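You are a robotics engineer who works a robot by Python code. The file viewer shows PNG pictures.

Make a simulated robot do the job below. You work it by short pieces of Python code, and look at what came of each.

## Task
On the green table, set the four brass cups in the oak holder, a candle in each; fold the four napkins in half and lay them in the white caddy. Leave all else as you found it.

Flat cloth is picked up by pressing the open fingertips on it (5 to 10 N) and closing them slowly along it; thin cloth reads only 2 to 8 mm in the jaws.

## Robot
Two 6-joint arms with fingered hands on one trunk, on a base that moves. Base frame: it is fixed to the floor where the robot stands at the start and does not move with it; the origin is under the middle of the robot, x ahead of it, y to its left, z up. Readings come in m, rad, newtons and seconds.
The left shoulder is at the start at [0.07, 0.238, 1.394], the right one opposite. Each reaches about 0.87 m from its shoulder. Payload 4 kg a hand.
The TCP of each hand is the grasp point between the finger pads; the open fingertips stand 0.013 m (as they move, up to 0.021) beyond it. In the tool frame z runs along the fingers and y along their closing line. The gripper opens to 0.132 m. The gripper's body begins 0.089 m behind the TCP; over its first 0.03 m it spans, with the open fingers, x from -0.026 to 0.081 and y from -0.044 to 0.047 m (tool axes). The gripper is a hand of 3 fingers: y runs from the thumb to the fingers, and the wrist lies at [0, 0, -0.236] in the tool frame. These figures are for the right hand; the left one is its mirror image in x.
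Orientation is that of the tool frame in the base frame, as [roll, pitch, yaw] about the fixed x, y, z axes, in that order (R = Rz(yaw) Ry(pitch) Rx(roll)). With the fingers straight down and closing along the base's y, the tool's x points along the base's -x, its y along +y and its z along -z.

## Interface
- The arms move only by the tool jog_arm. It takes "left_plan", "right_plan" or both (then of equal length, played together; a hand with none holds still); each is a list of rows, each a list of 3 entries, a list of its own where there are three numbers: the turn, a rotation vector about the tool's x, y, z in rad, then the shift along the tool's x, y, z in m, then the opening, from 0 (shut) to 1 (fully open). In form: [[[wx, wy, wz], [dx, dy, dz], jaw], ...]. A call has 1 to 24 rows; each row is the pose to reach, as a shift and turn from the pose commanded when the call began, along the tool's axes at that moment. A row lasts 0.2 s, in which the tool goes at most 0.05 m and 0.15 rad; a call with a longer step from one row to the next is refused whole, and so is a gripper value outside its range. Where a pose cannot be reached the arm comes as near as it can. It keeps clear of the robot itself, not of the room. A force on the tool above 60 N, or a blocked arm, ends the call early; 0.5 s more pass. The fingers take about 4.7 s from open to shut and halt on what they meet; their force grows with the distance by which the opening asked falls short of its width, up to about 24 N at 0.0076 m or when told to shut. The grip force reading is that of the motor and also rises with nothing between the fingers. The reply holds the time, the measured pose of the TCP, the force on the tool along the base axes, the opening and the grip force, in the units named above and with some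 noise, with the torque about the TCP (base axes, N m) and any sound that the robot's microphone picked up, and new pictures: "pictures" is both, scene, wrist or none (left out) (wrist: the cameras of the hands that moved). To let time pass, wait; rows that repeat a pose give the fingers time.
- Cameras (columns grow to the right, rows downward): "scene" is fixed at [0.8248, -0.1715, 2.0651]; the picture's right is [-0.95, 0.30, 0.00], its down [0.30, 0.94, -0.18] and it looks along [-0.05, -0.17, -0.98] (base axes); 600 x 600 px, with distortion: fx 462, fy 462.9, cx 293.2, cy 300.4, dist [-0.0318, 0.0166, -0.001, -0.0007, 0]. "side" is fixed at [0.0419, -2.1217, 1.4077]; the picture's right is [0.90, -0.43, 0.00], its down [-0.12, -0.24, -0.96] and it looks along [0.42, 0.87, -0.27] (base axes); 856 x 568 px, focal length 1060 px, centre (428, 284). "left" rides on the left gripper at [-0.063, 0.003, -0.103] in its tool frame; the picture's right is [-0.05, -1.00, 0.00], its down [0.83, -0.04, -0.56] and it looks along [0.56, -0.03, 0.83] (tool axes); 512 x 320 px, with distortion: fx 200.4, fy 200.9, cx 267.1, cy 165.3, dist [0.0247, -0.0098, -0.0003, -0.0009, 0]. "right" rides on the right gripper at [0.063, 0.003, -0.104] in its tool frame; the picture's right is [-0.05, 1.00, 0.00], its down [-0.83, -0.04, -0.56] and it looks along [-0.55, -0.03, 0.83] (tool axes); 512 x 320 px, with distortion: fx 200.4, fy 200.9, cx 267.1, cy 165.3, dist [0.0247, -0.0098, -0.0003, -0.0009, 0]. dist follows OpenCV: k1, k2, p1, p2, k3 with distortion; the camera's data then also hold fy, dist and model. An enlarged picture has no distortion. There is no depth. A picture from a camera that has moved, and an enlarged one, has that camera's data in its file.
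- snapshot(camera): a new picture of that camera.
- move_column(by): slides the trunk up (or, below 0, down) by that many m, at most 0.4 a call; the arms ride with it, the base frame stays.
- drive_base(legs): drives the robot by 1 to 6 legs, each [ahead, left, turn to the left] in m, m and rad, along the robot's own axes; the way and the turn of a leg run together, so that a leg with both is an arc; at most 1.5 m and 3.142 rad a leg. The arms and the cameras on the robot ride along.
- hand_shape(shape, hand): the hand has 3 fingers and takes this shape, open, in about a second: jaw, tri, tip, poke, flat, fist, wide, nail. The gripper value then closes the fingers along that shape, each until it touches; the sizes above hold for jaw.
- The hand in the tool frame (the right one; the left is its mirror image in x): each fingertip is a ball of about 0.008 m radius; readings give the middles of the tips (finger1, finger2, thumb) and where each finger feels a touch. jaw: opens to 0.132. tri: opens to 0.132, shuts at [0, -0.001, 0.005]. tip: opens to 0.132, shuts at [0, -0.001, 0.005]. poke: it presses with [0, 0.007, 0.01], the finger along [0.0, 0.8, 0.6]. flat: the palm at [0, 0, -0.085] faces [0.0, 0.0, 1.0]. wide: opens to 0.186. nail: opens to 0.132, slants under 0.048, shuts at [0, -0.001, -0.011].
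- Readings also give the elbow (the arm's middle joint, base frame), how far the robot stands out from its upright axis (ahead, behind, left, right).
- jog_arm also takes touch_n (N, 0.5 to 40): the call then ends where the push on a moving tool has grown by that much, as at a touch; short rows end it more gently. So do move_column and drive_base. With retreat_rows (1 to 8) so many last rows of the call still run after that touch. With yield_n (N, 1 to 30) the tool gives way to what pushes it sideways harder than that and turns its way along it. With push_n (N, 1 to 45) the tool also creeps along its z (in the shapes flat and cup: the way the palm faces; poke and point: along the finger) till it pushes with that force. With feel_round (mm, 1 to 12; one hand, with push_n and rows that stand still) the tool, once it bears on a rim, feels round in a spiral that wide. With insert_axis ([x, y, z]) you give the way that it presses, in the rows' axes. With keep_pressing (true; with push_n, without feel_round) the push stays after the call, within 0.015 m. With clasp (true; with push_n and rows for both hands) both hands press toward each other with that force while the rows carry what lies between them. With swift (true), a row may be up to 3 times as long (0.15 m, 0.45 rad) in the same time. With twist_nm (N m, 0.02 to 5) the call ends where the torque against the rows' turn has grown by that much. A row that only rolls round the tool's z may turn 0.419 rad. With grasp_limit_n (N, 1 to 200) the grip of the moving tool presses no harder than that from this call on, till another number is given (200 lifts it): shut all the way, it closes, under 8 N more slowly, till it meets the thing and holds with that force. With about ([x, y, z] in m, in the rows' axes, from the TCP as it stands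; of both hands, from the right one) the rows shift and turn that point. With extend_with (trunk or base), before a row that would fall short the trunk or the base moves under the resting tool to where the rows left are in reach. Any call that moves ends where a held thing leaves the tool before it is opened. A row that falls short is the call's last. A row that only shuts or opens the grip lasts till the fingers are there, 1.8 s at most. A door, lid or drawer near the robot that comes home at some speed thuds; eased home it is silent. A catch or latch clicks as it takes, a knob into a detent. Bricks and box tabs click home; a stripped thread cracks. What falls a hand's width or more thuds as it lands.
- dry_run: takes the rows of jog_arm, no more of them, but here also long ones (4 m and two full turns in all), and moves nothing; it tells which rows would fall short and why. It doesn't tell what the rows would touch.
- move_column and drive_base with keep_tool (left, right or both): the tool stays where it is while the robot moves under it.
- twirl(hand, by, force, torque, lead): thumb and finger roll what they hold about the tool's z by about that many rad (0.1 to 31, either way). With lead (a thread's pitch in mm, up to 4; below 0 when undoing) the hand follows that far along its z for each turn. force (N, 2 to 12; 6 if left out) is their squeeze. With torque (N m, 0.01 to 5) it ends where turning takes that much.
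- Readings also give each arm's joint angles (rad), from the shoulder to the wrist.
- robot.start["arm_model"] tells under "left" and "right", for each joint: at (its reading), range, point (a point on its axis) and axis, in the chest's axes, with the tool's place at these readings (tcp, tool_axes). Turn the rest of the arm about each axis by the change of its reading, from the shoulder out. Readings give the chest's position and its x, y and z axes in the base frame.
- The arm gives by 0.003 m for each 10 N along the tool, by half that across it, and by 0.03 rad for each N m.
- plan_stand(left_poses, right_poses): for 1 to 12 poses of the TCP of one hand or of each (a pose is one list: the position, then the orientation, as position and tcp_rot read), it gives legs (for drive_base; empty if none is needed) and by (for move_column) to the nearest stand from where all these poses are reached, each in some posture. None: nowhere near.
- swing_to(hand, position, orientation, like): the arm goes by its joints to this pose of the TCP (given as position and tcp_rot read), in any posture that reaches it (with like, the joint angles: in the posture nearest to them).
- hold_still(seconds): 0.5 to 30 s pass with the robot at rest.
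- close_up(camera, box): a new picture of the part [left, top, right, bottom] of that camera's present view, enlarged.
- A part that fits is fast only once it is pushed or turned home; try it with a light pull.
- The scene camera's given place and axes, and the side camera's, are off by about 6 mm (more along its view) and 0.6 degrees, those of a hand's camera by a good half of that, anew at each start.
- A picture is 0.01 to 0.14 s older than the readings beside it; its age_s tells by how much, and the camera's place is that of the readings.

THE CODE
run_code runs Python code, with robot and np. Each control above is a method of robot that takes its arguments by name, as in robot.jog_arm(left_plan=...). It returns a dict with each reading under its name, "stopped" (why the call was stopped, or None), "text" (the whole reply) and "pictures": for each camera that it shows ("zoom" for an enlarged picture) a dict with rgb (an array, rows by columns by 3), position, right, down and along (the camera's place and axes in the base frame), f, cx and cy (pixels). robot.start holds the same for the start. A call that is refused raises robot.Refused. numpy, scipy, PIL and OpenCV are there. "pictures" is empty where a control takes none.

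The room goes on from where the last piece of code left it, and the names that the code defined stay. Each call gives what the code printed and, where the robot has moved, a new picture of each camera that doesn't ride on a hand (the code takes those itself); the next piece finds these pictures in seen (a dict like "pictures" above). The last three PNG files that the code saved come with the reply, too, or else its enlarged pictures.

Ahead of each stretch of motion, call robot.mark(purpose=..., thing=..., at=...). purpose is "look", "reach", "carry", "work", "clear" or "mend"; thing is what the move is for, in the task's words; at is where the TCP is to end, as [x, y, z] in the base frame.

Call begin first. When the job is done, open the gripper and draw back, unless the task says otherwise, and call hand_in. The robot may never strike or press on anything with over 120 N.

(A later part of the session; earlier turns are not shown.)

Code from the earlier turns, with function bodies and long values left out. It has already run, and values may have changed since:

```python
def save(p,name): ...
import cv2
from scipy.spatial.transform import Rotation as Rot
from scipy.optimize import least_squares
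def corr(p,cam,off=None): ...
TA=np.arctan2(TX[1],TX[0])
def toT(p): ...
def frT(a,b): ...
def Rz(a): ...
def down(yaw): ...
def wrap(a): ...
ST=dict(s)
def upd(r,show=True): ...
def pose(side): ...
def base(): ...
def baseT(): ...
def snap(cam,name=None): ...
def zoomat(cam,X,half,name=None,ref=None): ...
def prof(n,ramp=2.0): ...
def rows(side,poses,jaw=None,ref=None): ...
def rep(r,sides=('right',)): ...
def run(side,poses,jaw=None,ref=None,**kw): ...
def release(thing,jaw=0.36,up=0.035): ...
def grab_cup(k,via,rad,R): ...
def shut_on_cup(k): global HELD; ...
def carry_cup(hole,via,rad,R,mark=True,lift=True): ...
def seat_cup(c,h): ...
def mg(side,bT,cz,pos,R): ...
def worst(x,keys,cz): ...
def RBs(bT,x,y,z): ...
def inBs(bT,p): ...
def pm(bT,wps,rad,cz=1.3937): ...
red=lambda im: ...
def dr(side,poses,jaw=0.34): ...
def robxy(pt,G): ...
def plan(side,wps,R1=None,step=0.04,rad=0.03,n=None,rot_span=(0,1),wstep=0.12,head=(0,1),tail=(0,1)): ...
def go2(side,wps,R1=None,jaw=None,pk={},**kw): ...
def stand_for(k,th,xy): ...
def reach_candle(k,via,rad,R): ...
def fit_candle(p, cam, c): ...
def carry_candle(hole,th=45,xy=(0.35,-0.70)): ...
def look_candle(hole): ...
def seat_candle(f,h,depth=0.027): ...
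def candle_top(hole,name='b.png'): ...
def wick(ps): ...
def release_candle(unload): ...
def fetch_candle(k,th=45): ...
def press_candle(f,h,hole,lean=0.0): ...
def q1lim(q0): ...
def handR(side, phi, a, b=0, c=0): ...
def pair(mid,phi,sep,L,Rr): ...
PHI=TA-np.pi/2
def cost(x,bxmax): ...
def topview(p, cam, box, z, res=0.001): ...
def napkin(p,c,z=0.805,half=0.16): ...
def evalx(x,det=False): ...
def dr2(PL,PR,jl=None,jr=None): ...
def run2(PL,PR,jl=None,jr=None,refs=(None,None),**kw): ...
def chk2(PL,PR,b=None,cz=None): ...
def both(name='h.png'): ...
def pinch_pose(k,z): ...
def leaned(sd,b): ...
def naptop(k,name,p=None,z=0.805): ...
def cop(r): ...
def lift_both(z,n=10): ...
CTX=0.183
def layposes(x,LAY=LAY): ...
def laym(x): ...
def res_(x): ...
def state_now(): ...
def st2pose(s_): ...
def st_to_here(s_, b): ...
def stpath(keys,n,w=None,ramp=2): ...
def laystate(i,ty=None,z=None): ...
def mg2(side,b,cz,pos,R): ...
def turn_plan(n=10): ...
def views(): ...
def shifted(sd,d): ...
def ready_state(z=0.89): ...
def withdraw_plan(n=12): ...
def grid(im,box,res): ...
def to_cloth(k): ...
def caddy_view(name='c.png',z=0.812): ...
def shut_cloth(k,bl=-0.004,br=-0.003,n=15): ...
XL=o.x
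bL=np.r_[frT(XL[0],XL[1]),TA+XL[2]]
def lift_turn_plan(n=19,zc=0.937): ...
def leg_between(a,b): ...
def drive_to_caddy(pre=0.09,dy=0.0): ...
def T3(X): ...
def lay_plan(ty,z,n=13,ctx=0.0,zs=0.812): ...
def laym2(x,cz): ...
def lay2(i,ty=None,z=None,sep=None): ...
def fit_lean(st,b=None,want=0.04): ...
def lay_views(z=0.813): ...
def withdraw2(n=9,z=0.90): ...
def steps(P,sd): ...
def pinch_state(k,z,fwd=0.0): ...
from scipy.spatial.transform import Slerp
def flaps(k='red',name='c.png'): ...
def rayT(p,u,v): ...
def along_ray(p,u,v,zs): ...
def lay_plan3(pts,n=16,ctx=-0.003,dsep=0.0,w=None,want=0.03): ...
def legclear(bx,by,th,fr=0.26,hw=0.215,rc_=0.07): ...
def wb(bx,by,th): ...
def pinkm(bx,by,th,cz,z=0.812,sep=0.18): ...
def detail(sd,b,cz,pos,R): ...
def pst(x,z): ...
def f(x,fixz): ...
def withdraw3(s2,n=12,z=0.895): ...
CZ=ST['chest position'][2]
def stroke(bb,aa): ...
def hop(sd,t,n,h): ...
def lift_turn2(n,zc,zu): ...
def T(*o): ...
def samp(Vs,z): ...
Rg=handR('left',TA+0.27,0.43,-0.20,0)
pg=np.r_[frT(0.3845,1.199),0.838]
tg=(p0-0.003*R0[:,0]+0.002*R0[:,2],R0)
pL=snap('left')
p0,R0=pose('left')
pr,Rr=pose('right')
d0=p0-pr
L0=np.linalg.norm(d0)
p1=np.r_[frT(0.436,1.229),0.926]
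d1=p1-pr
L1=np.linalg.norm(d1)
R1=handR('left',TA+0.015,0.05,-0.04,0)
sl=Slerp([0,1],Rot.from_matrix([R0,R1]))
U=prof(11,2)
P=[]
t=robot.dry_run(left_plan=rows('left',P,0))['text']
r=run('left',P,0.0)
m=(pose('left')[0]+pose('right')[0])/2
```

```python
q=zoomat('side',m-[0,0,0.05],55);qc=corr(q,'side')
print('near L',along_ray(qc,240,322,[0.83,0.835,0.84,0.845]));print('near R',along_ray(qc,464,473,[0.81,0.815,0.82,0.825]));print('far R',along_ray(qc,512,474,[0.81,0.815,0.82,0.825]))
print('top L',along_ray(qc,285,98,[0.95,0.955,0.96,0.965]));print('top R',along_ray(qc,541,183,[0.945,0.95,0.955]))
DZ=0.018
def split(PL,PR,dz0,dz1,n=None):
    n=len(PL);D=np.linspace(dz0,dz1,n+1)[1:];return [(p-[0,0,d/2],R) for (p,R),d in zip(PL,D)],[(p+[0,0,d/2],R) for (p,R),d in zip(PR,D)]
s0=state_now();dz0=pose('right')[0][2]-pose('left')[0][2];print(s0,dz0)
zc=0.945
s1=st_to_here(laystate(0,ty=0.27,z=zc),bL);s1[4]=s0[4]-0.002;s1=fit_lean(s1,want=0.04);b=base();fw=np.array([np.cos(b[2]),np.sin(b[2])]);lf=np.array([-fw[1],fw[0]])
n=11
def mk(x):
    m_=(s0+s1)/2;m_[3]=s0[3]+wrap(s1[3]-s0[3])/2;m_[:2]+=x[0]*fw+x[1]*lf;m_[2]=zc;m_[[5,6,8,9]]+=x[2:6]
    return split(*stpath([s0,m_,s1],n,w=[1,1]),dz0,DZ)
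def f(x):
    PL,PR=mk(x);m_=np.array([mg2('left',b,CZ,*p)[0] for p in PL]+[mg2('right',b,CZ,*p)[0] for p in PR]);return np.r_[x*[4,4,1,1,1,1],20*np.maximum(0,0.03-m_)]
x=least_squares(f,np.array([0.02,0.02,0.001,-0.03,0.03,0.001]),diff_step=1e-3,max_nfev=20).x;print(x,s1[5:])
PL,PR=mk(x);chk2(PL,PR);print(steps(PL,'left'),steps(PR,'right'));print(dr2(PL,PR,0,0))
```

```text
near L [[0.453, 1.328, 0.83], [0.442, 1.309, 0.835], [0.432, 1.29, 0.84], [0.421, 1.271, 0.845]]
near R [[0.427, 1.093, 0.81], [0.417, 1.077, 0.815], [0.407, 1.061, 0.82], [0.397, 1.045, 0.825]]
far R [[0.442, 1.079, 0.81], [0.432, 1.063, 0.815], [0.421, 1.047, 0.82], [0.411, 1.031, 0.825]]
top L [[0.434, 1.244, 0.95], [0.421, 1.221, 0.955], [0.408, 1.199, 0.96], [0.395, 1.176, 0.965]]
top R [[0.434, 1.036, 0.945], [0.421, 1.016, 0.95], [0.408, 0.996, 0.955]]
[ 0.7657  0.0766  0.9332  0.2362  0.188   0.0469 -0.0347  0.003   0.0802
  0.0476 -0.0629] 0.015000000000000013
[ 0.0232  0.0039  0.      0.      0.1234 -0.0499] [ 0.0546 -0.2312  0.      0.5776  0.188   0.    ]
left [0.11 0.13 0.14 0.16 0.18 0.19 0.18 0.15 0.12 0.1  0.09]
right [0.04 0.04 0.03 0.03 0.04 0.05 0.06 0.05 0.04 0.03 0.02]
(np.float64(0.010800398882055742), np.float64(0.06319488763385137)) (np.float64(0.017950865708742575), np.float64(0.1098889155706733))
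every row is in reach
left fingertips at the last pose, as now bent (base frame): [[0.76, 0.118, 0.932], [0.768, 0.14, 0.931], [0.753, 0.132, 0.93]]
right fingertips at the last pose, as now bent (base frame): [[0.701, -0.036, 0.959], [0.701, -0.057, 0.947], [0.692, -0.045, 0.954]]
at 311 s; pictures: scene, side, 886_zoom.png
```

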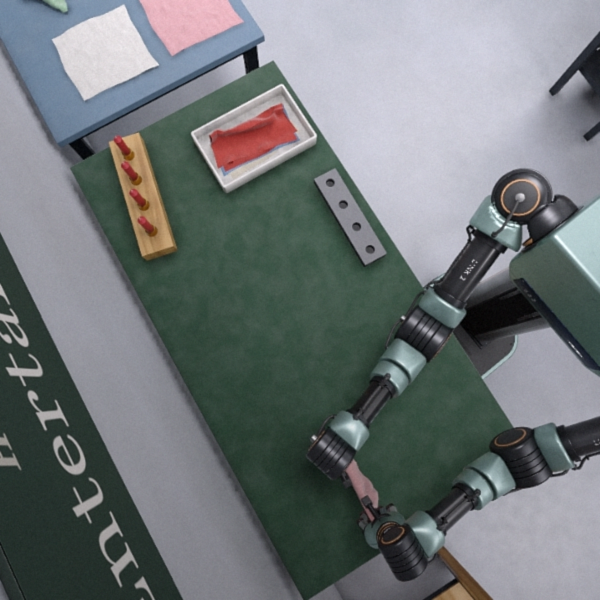

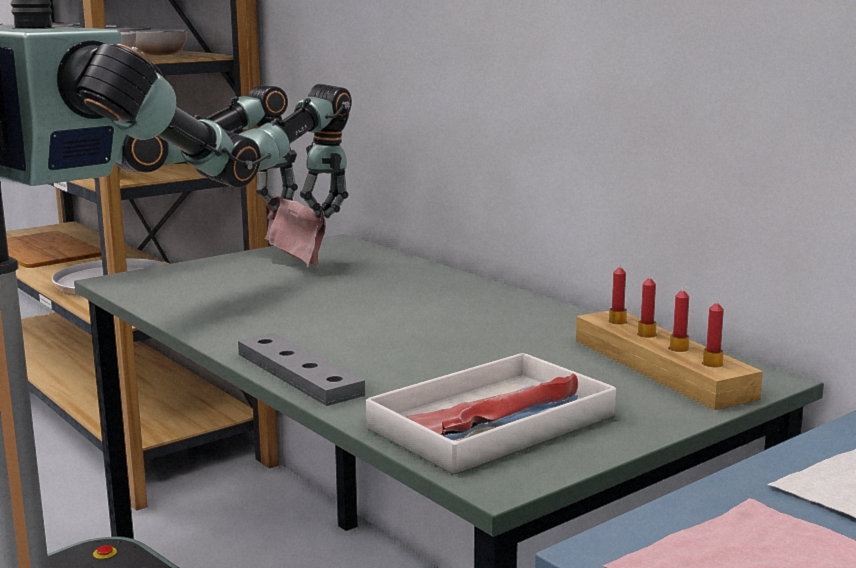

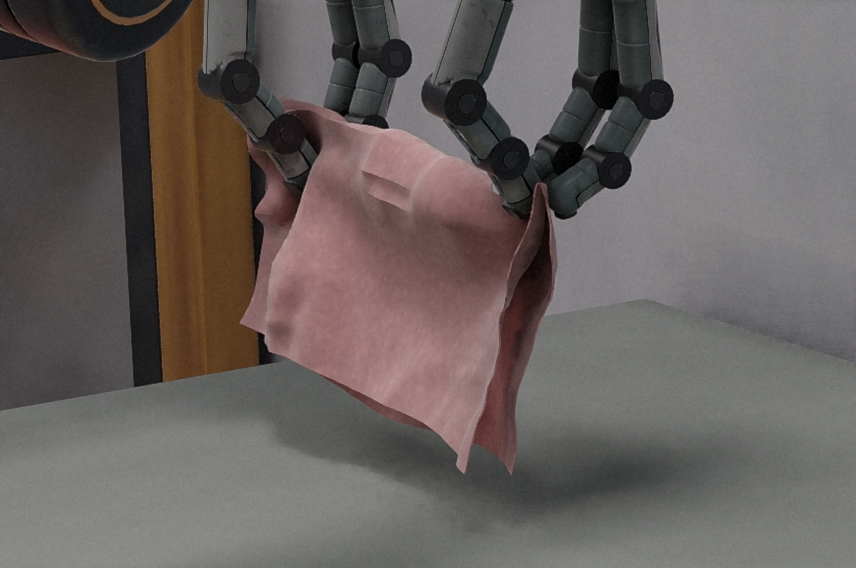

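```python
DZ=0.028;zc=0.940
A0_,A1_=laystate(0),laystate(1);s1=A0_*0.3+A1_*0.7;s1[:2]=frT(CTX,0.25);s1[2]=zc
s1=st_to_here(s1,bL);s1[4]=s0[4]-0.004
def fit2(st,dz,dy=0.0,b=None,want=0.03):
    b=base() if b is None else b;st=st.copy();ix=[5,6,8,9];x0=st[ix].copy()
    def f(x):
        t=st.copy();t[ix]=x;P=st2pose(t)
        return np.r_[x-x0,20*np.maximum(0,want-np.array([mg2(sd,b,CZ,P[sd][0]+np.array([0,0,g*dz/2]),P[sd][1])[0] for sd,g in(('left',-1),('right',1))]))]
    st[ix]=least_squares(f,x0+1e-3,diff_step=1e-3,max_nfev=30).x;return st
s1=fit2(s1,DZ);print(s1)
x=least_squares(f,np.array([0.02,0.02,0.001,-0.03,0.03,0.001]),diff_step=1e-3,max_nfev=20).x;print(x)
PL,PR=mk(x);chk2(PL,PR);print(steps(PL,'left'),steps(PR,'right'));t=dr2(PL,PR,0,0);print(t);assert 'every row' in t
print([round(np.linalg.norm(a[0]-b_[0]),4) for a,b_ in zip(PL,PR)])
robot.mark(purpose='carry',thing='napkin',at=[*map(float,frT(CTX,0.175)),0.845])
r=run2(PL,PR,0,0);print(r['left_fingertips'],r['right_fingertips'])
both();m=(pose('left')[0]+pose('right')[0])/2;zoomat('side',m-[0,0,0.05],55,'b.png')
```

```text
[ 0.7494  0.0357  0.94   -0.304   0.184   0.0518 -0.2691  0.      0.5407
  0.1325  0.    ]
[ 0.0216  0.0056 -0.     -0.      0.0407 -0.033 ]
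left [0.12 0.15 0.18 0.19 0.19 0.18 0.17 0.15 0.12 0.1  0.09]
right [0.04 0.05 0.04 0.03 0.03 0.03 0.03 0.03 0.03 0.03 0.03]
(np.float64(0.010495399866783673), np.float64(0.06458887723181933)) (np.float64(0.015166286039062598), np.float64(0.08308883844299696))
every row is in reach
left fingertips at the last pose, as now bent (base frame): [[0.779, 0.111, 0.922], [0.787, 0.133, 0.921], [0.772, 0.125, 0.919]]
right fingertips at the last pose, as now bent (base frame): [[0.72, -0.04, 0.958], [0.721, -0.063, 0.947], [0.711, -0.049, 0.954]]
[np.float64(0.1886), np.float64(0.1884), np.float64(0.188), np.float64(0.1877), np.float64(0.1874), np.float64(0.1871), np.float64(0.1868), np.float64(0.1865), np.float64(0.1862), np.float64(0.1861), np.float64(0.1861)]
left t 314.0 stop None pos [0.7765, 0.1234, 0.9258] rot [2.871, 0.054, 1.265] F [0.0, 0.1, -0.4] w 0.0 gf 23.7
right t 314.0 stop None pos [0.7224, -0.0528, 0.9536] rot [-3.012, -0.539, 1.271] F [0.7, 0.2, -0.2] w 0.0072 gf 24.1
    {"left joints allow a turn about the tool's z of": [2.443, -3.491], "right joints allow a turn about the tool's z of": [2.094, -3.84]}
[[-0.0117, 0.0049, 0.0064], [0.0124, 0.0067, 0.0062], [0.0003, -0.0058, 0.0054]] [[0.0119, -0.0045, 0.0018], [-0.0119, 0.0016, 0.0002], [0.0003, -0.0109, 0.0011]]
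at 314 s; pictures: scene, side, h.png, b.png
```

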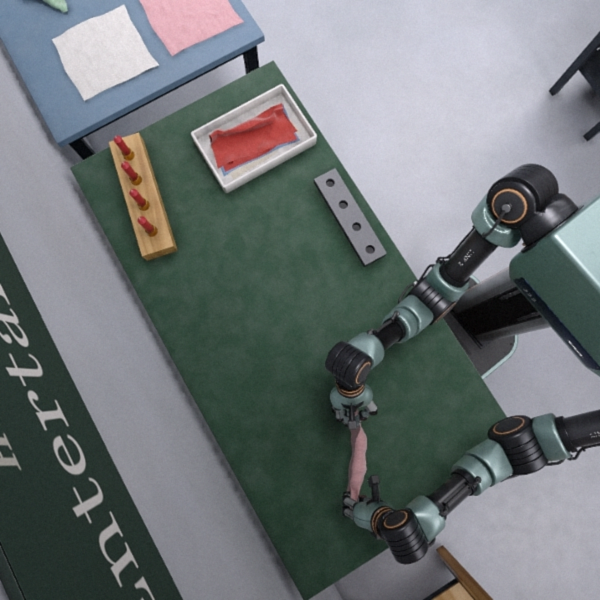

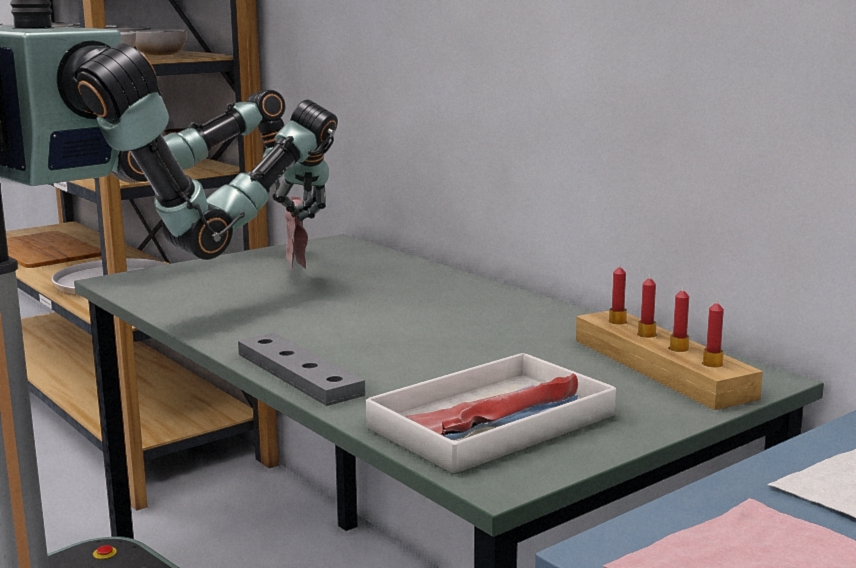

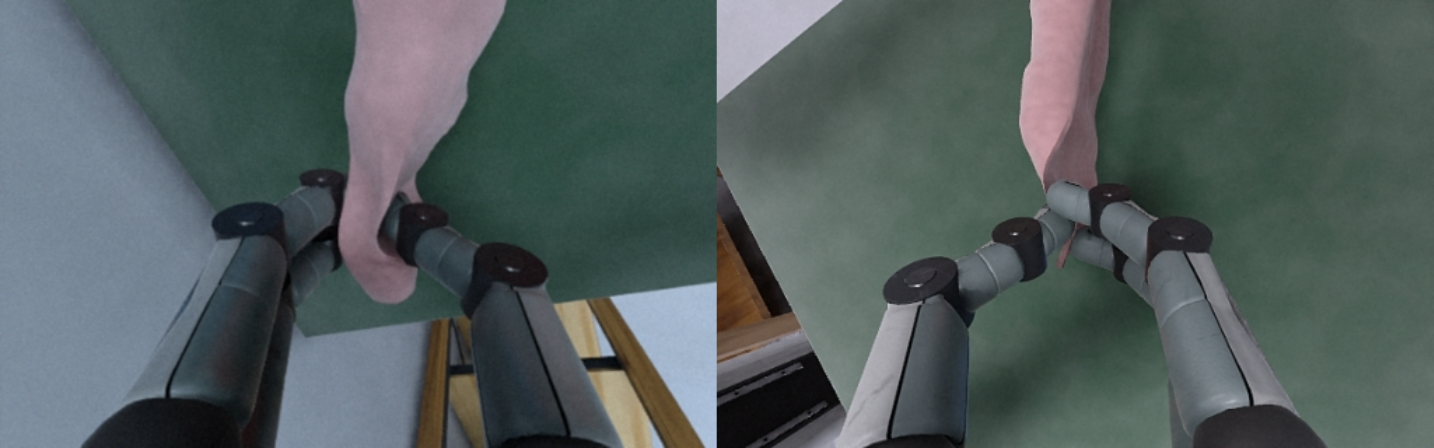

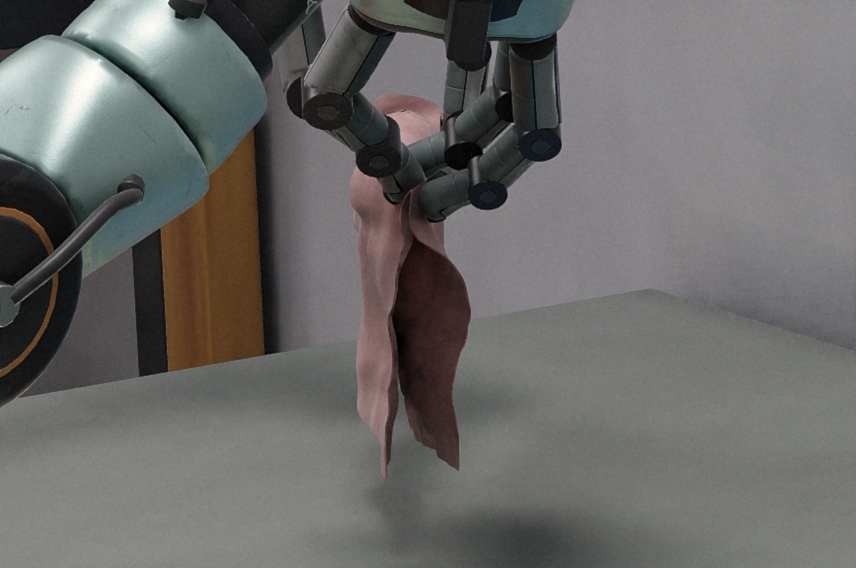

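```python
end=(XL[0],XL[1]+0.002,np.degrees(XL[2]));mid=(-0.204,0.85,end[2])
r=upd(robot.drive_base(legs=[leg_between(baseT(),mid),leg_between(mid,end)]));print('drive',r['stopped'],baseT());rep(r,('left','right'))
CZ=ST['chest position'][2];s_=state_now();print(toT(s_),s_[2:],PHI,CZ)
views()
```

```text
drive None [ -0.1824   0.7394 -53.0245]
left t 318.6 stop None pos [0.8088, -0.8144, 0.9263] rot [2.873, 0.049, 0.229] F [-0.2, 0.0, -0.3] w 0.0 gf 24.3
right t 318.6 stop None pos [0.6296, -0.8572, 0.9536] rot [-3.012, -0.539, 0.232] F [0.6, -0.3, -0.2] w 0.0068 gf 23.8
[0.1863 0.2553] [ 0.94   -1.3363  0.1842  0.0505 -0.2683 -0.0056  0.5393  0.1283 -0.0021] -1.3433439575567963 1.2616
at 320 s; pictures: scene, side, h.png, b.png, a.png
```

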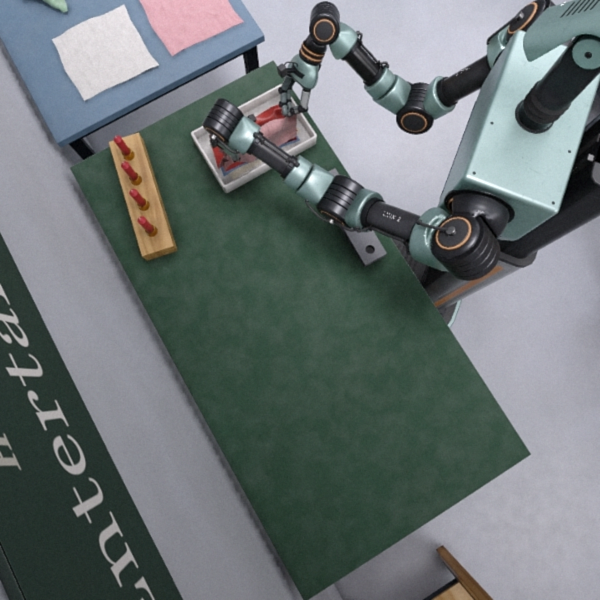

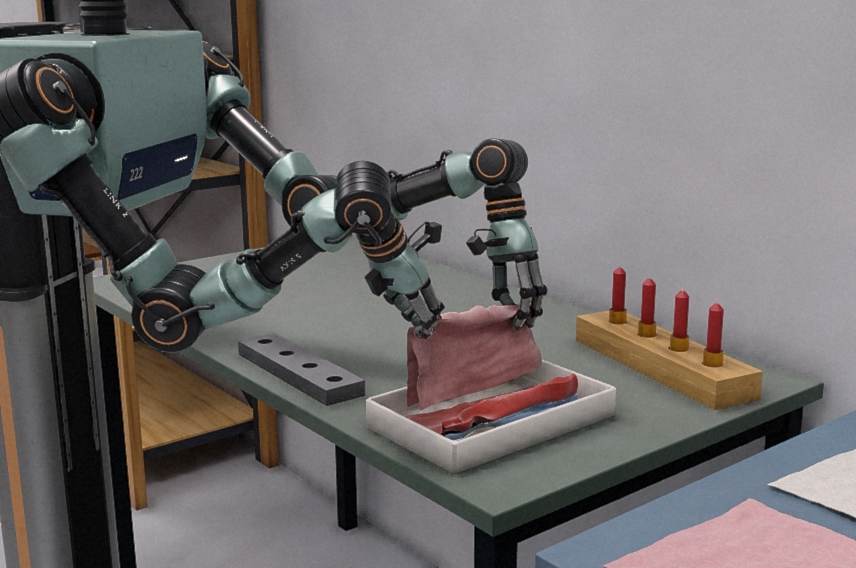

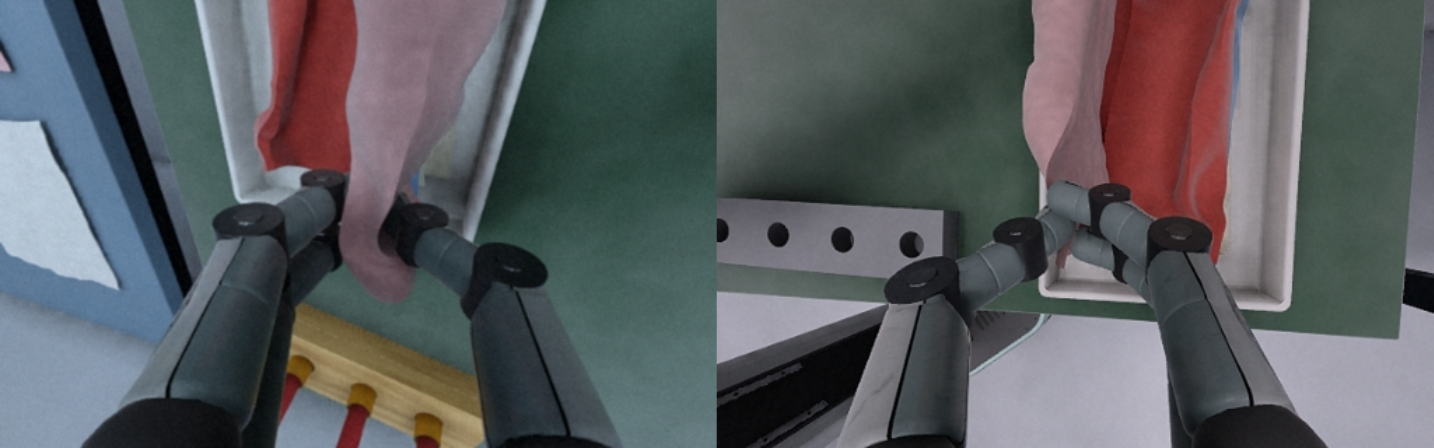

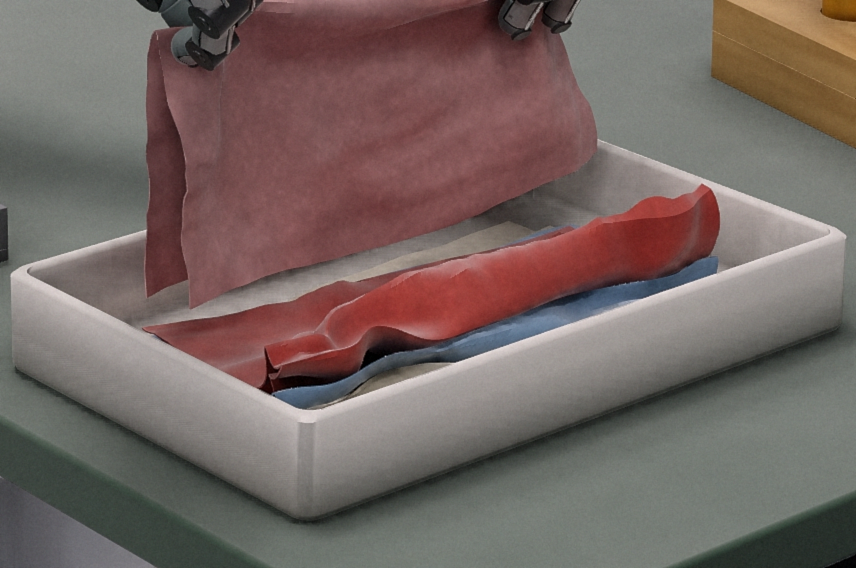

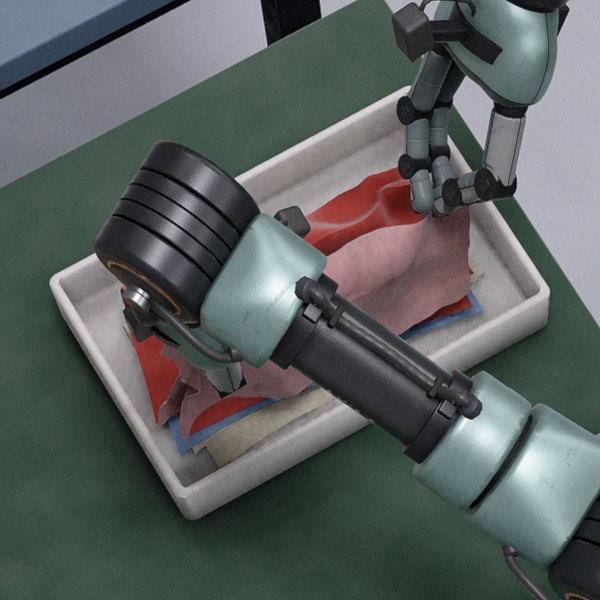

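```python
q=zoomat('side',np.r_[frT(CTX,0.21),0.83],85);qc=corr(q,'side');pS=zoomat('scene',np.r_[frT(CTX,0.21),0.82],75);sc=corr(pS,'scene')
print('front L',T((qc,595,170),(sc,157,420)));print('rear R',T((qc,147,297),(sc,470,288)))
print('front R',along_ray(qc,192,309,[0.83,0.835,0.84,0.845]));print('rear L',along_ray(sc,178,428,[0.83,0.84,0.85,0.86]))
print('red fin L',T((qc,703,184),(sc,122,292)),along_ray(qc,703,184,[0.85,0.855,0.86,0.865]),'mid',along_ray(qc,470,257,[0.845,0.85,0.855,0.86]))
for sd in('left','right'): print(sd,toT(pose(sd)[0]),pose(sd)[0][2])
def fit1(sd,tx,ty,z,a,b,want=0.03):
    p=np.r_[frT(tx,ty),z]
    f=lambda x:np.r_[x-[a,b],20*max(0,want-mg2(sd,base(),CZ,p,handR(sd,PHI,*x))[0])]
    x=least_squares(f,np.array([a,b])+1e-3,diff_step=1e-3,max_nfev=30).x;return x.round(3),round(float(mg2(sd,base(),CZ,p,handR(sd,PHI,*x))[0]),3)
for ty,z in ((0.15,0.955),(0.16,0.93),(0.2,0.885),(0.25,0.843)): print('L',ty,z,fit1('left',0.278,ty,z,0.05,-0.25))
for ty,z in ((0.145,0.985),(0.16,0.955),(0.21,0.90),(0.27,0.842)): print('R',ty,z,fit1('right',0.094,ty,z,0.3,0.0))
```

```text
front L (array([0.32  , 0.2466, 0.8405]), array([0.0026, 0.0026]))
rear R (array([0.0742, 0.2683, 0.8338]), array([0.0004, 0.0004]))
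front R [[0.086, 0.253, 0.83], [0.079, 0.244, 0.835], [0.072, 0.234, 0.84], [0.064, 0.225, 0.845]]
rear L [[0.311, 0.252, 0.83], [0.312, 0.257, 0.84], [0.313, 0.263, 0.85], [0.314, 0.268, 0.86]]
red fin L (array([0.2975, 0.1591, 0.864 ]), array([0.001, 0.001])) [[0.324, 0.185, 0.85], [0.314, 0.176, 0.855], [0.304, 0.167, 0.86], [0.294, 0.157, 0.865]] mid [[0.192, 0.195, 0.845], [0.183, 0.186, 0.85], [0.175, 0.177, 0.855], [0.166, 0.167, 0.86]]
left [0.2784 0.2559] 0.9263
right [0.0942 0.2546] 0.9536
L 0.15 0.955 (array([ 0.001, -0.37 ]), 0.03)
L 0.16 0.93 (array([ 0.01 , -0.345]), 0.03)
L 0.2 0.885 (array([ 0.05, -0.25]), 0.063)
L 0.25 0.843 (array([ 0.05, -0.25]), 0.11)
R 0.145 0.985 (array([ 0.324, -0.016]), 0.03)
R 0.16 0.955 (array([0.3, 0. ]), 0.054)
R 0.21 0.9 (array([0.311, 0.028]), 0.03)
R 0.27 0.842 (array([0.365, 0.26 ]), 0.029)
at 320 s; pictures: 905_zoom.png, 907_zoom.png
```

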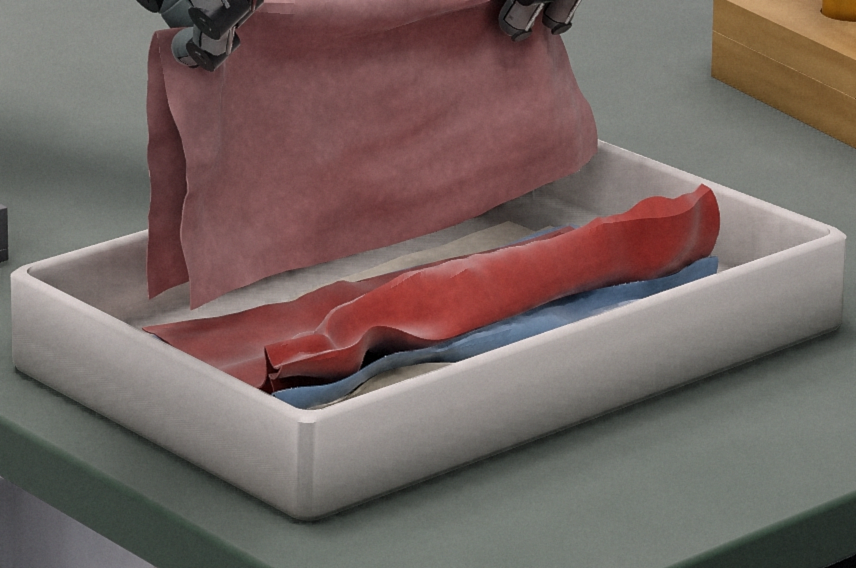

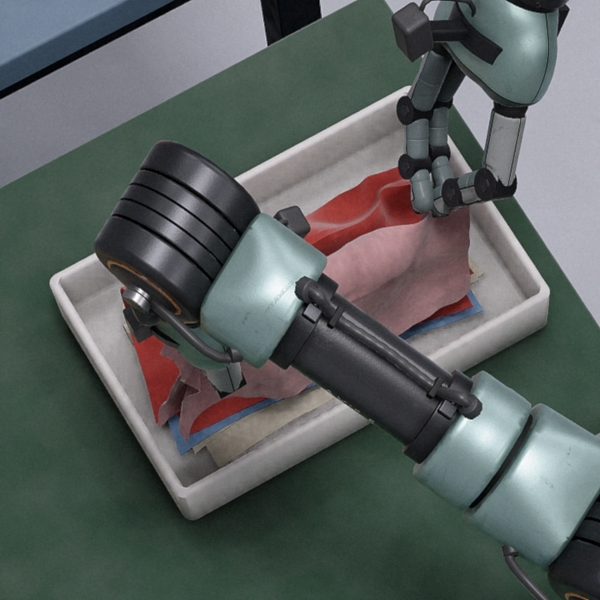

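```python
from scipy.interpolate import PchipInterpolator
def hand_state(sd):
    p,R=pose(sd);a,b,c=Rot.from_matrix(Rz(-PHI)@R@down(-np.pi/2).T).as_euler('XYZ');return np.r_[toT(p),p[2],-a if sd=='left' else a,b,c]
def hpath(sd,keys,n,w):
    K=np.array([hand_state(sd)]+[np.r_[k,0][:6] for k in keys]);u=np.r_[0,np.cumsum(w)]/np.sum(w)
    return [(np.r_[frT(x[0],x[1]),x[2]],handR(sd,PHI,*x[3:6])) for x in PchipInterpolator(u,K)(prof(n,2))]
def key(sd,tx,ty,z,a,b,want=0.03): return np.r_[tx,ty,z,fit1(sd,tx,ty,z,a,b,want)[0]]
KL=[key('left',0.274,0.215,0.95,0.04,-0.29),key('left',0.269,0.152,0.955,0.03,-0.3)]
KR=[key('right',0.090,0.209,0.977,0.42,0.05),key('right',0.085,0.141,0.98,0.33,0.0)]
PL=hpath('left',KL,9,[0.05,0.063]);PR=hpath('right',KR,9,[0.05,0.063]);print(KL,KR)
chk2(PL,PR);t=dr2(PL,PR,0,0);print(t.split('\n')[0]);assert 'every row' in t
robot.mark(purpose='carry',thing='napkin',at=[*map(float,frT(0.177,0.261)),0.843])
r=run2(PL,PR,0,0);views()
```

```text
[array([ 0.274,  0.215,  0.95 ,  0.04 , -0.29 ]), array([ 0.269,  0.152,  0.955,  0.027, -0.354])] [array([0.09 , 0.209, 0.977, 0.491, 0.014]), array([ 0.085,  0.141,  0.98 ,  0.331, -0.001])]
left [0.09 0.09 0.09 0.09 0.09 0.1  0.1  0.05 0.03]
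right [0.03 0.03 0.03 0.03 0.03 0.03 0.03 0.03 0.03]
every row is in reach
left t 321.9 stop None pos [0.8244, -0.9191, 0.9542] rot [2.789, 0.024, 0.229] F [0.0, -0.1, -0.5] w 0.0 gf 24.9
right t 321.9 stop None pos [0.6464, -0.9709, 0.9797] rot [3.138, -0.333, 0.23] F [0.3, -0.3, 0.0] w 0.0068 gf 24.4
    {"left joints allow a turn about the tool's z of": [0.0, 0.0], "right joints allow a turn about the tool's z of": [2.094, -3.665]}
at 322 s; pictures: scene, side, h.png, b.png, a.png
```

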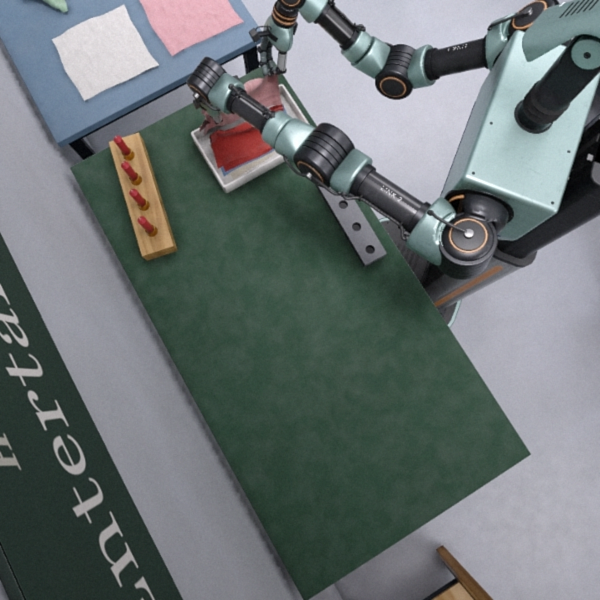

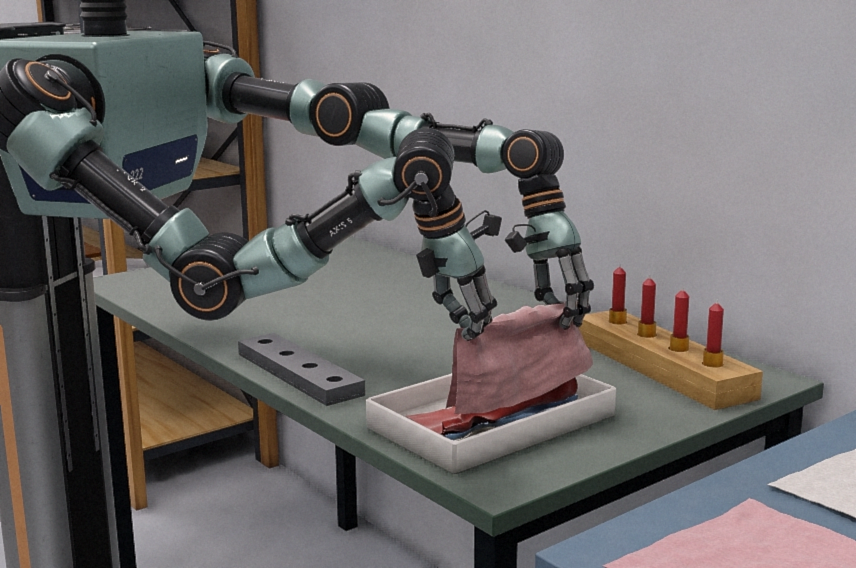

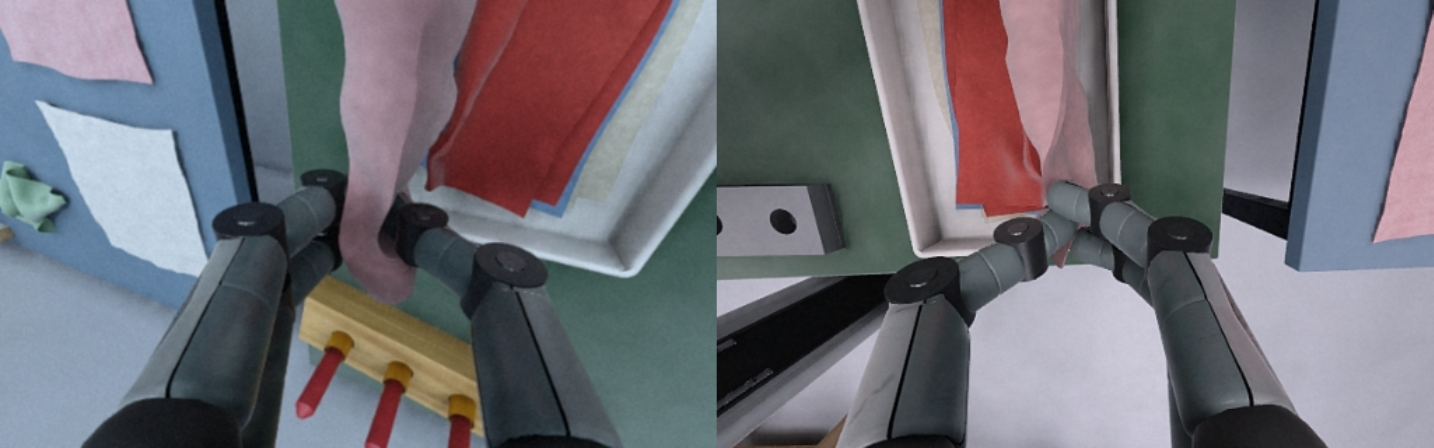

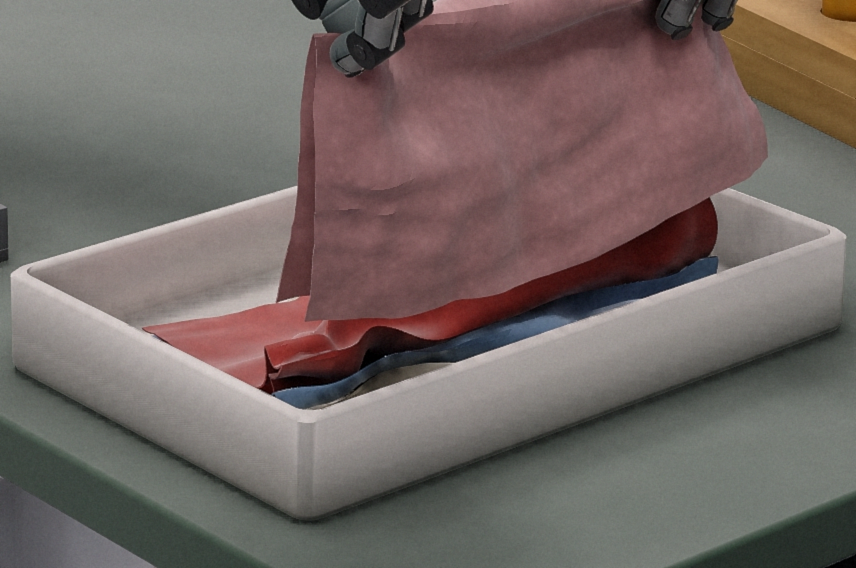

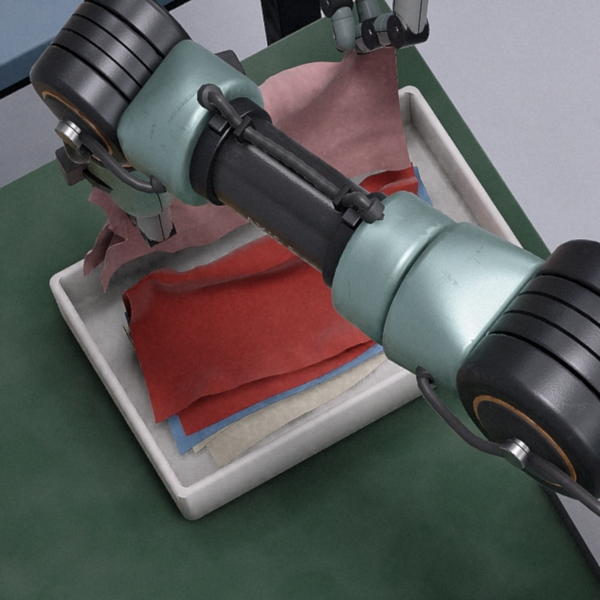

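```python
KL=[key('left',0.269,*k,0.04,b) for k,b in (((0.168,0.952),-0.33),((0.187,0.937),-0.31),((0.208,0.907),-0.29),((0.233,0.868),-0.27),((0.251,0.844),-0.25))]
KR=[key('right',0.085,*k,a,b) for k,a,b in (((0.138,0.962),0.32,0.0),((0.158,0.948),0.33,0.02),((0.195,0.92),0.36,0.07),((0.24,0.875),0.39,0.16),((0.274,0.843),0.41,0.22))]
w=[0.02,0.025,0.042,0.055,0.04]
PL=hpath('left',KL,16,w);PR=hpath('right',KR,16,w);print(np.array(KL),np.array(KR))
chk2(PL,PR);t=dr2(PL,PR,0,0);print(t);assert 'every row' in t
print([round(np.linalg.norm(a[0]-b_[0]),4) for a,b_ in zip(PL,PR)])
r=run2(PL,PR,0,0);both();lay_views(0.835)
```

```text
[[ 0.269  0.168  0.952  0.04  -0.33 ]
 [ 0.269  0.187  0.937  0.04  -0.31 ]
 [ 0.269  0.208  0.907  0.04  -0.29 ]
 [ 0.269  0.233  0.868  0.04  -0.27 ]
 [ 0.269  0.251  0.844  0.04  -0.25 ]] [[0.085 0.138 0.962 0.32  0.   ]
 [0.085 0.158 0.948 0.33  0.02 ]
 [0.085 0.195 0.92  0.36  0.07 ]
 [0.085 0.24  0.875 0.39  0.16 ]
 [0.085 0.274 0.843 0.42  0.251]]
left [0.03 0.06 0.11 0.1  0.09 0.09 0.08 0.08 0.08 0.07 0.07 0.07 0.07 0.07
 0.07 0.07]
right [0.04 0.06 0.07 0.06 0.06 0.06 0.07 0.07 0.08 0.09 0.1  0.08 0.06 0.04
 0.03 0.03]
every row is in reach
left fingertips at the last pose, as now bent (base frame): [[0.789, -0.828, 0.84], [0.813, -0.824, 0.839], [0.798, -0.815, 0.838]]
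right fingertips at the last pose, as now bent (base frame): [[0.626, -0.832, 0.848], [0.606, -0.844, 0.838], [0.613, -0.83, 0.845]]
[np.float64(0.1866), np.float64(0.1863), np.float64(0.1871), np.float64(0.1868), np.float64(0.1863), np.float64(0.1857), np.float64(0.1852), np.float64(0.1848), np.float64(0.1845), np.float64(0.1843), np.float64(0.1842), np.float64(0.1843), np.float64(0.1845), np.float64(0.1849), np.float64(0.1852), np.float64(0.1854)]
left t 325.9 stop None pos [0.7992, -0.8202, 0.8445] rot [2.887, 0.045, 0.23] F [-0.1, 0.1, -0.3] w 0.0 gf 24.1
right t 325.9 stop None pos [0.6163, -0.8392, 0.8436] rot [-2.892, -0.419, 0.223] F [0.6, -0.6, -0.1] w 0.0068 gf 24.2
    {"left joints allow a turn about the tool's z of": [2.443, -3.491], "right joints allow a turn about the tool's z of": [2.269, -3.665]}
at 326 s; pictures: scene, side, a.png, c.png, b.png
```

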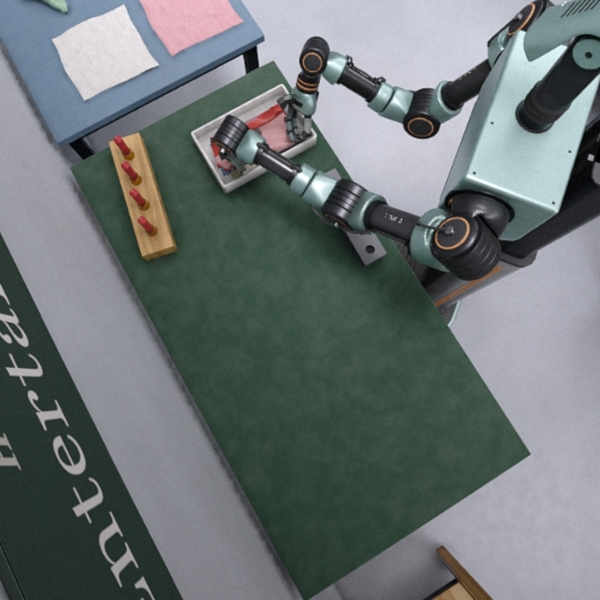

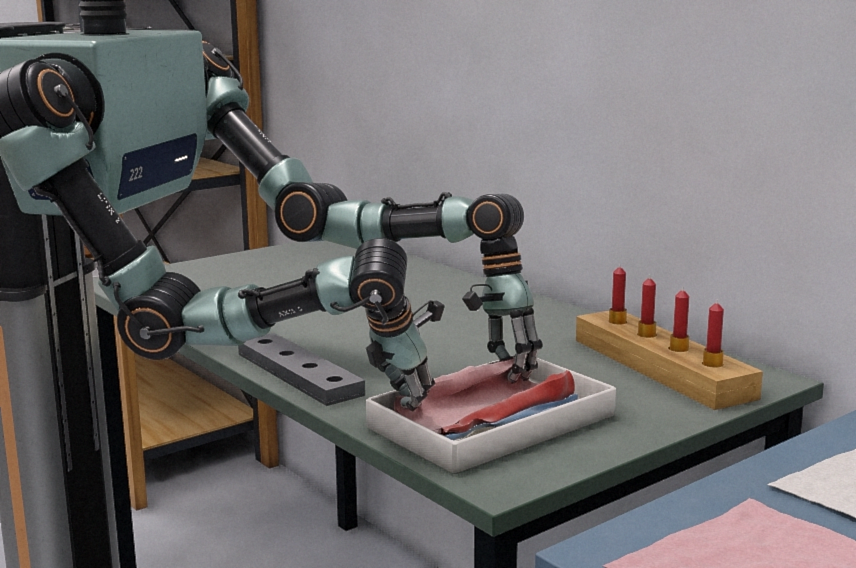

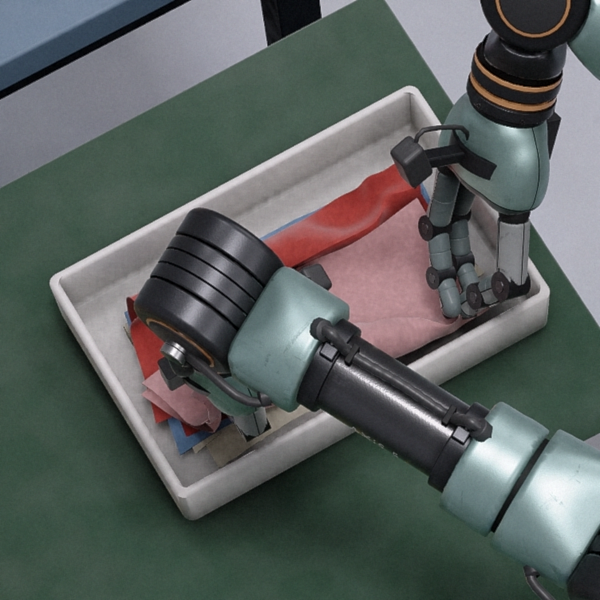

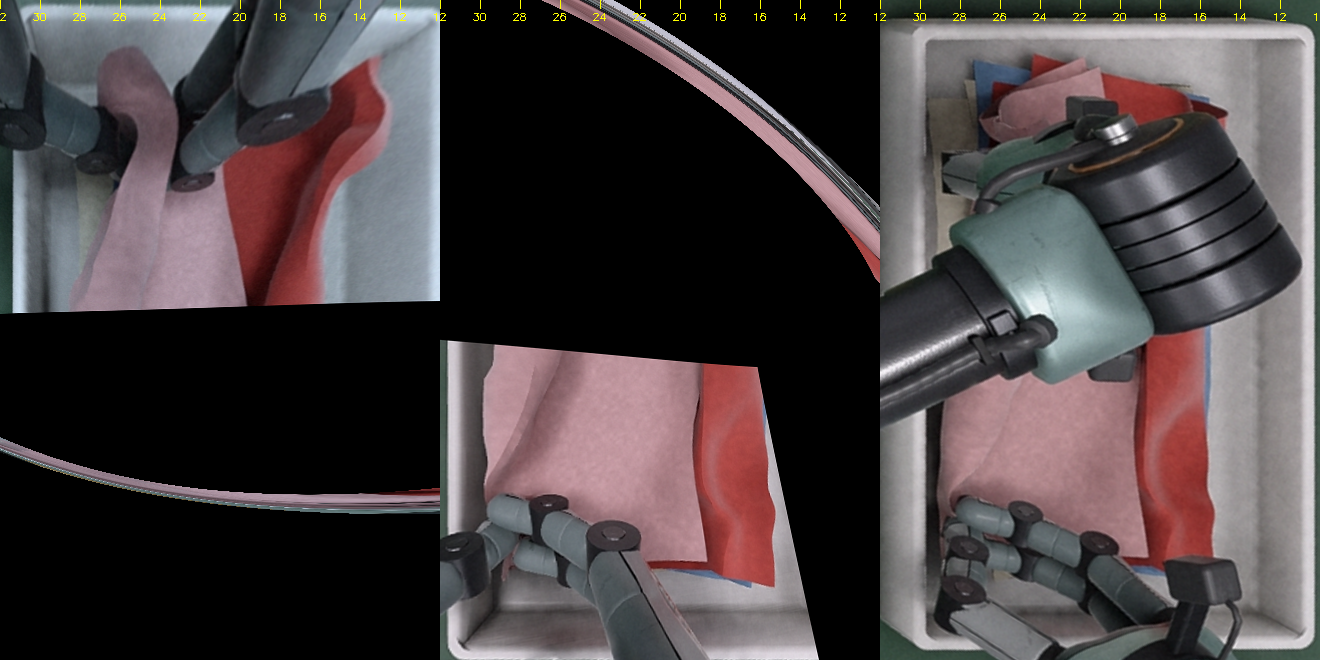

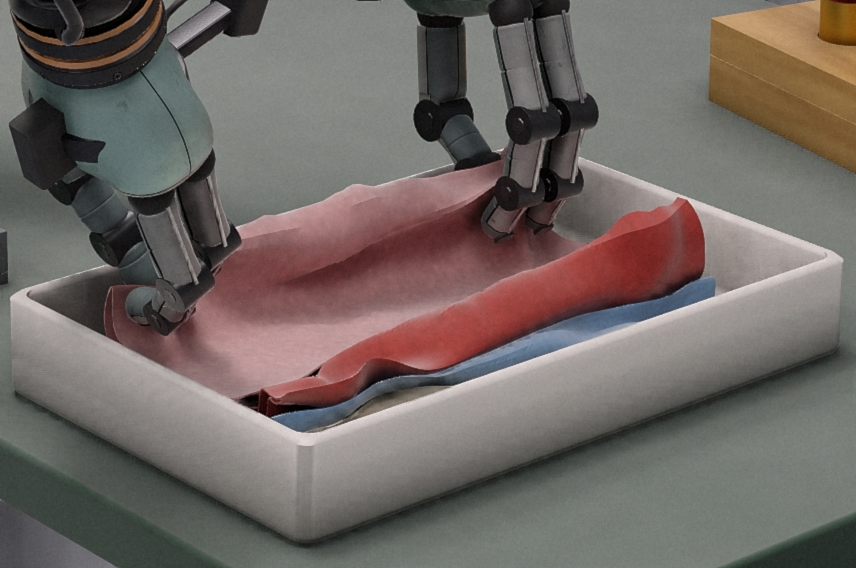

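```python
KL=[key('left',0.269,*k,0.04,b) for k,b in (((0.236,0.877),-0.27),((0.216,0.917),-0.29),((0.195,0.948),-0.31),((0.166,0.957),-0.35),((0.143,0.954),-0.40))]
KR=[key('right',0.085,*k,a,b) for k,a,b in (((0.248,0.882),0.40,0.18),((0.214,0.932),0.39,0.09),((0.187,0.97),0.38,0.03),((0.153,0.981),0.34,0.0),((0.125,0.978),0.29,-0.02))]
w=[0.042,0.053,0.042,0.033,0.026]
PL=hpath('left',KL,13,w);PR=hpath('right',KR,13,w);print(np.array(KL),np.array(KR))
chk2(PL,PR);t=dr2(PL,PR,0,0);print(t.split('\n')[0]);assert 'every row' in t
print([round(np.linalg.norm(a[0]-b_[0]),4) for a,b_ in zip(PL,PR)])
robot.mark(purpose='mend',thing='napkin',at=[*map(float,frT(0.177,0.237)),0.84])
r=run2(PL,PR,0,0);views()
```

```text
[[ 0.269  0.236  0.877  0.04  -0.27 ]
 [ 0.269  0.216  0.917  0.04  -0.29 ]
 [ 0.269  0.195  0.948  0.04  -0.31 ]
 [ 0.269  0.166  0.957  0.04  -0.35 ]
 [ 0.269  0.143  0.954  0.039 -0.403]] [[ 0.085  0.248  0.882  0.4    0.18 ]
 [ 0.085  0.214  0.932  0.39   0.09 ]
 [ 0.085  0.187  0.97   0.428  0.005]
 [ 0.085  0.153  0.981  0.368 -0.016]
 [ 0.085  0.125  0.978  0.29  -0.02 ]]
left [0.06 0.07 0.07 0.07 0.07 0.07 0.07 0.08 0.09 0.11 0.07 0.04 0.03]
right [0.03 0.04 0.06 0.08 0.06 0.04 0.03 0.03 0.03 0.03 0.04 0.05 0.05]
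left hand would fall short: row 13 (row 13: the arm is stretched; short by 0.005 m and 0.0 rad; the last pose is in reach with the trunk moved by -0.05 m; with extend_with the robot looks for a place from which the rows are in reach)
Traceback (most recent call last):
  File "code149", line 5, in <module>
    chk2(PL,PR);t=dr2(PL,PR,0,0);print(t.split('\n')[0]);assert 'every row' in t
                                                                ^^^^^^^^^^^^^^^^
AssertionError
at 326 s; pictures: scene, side
```

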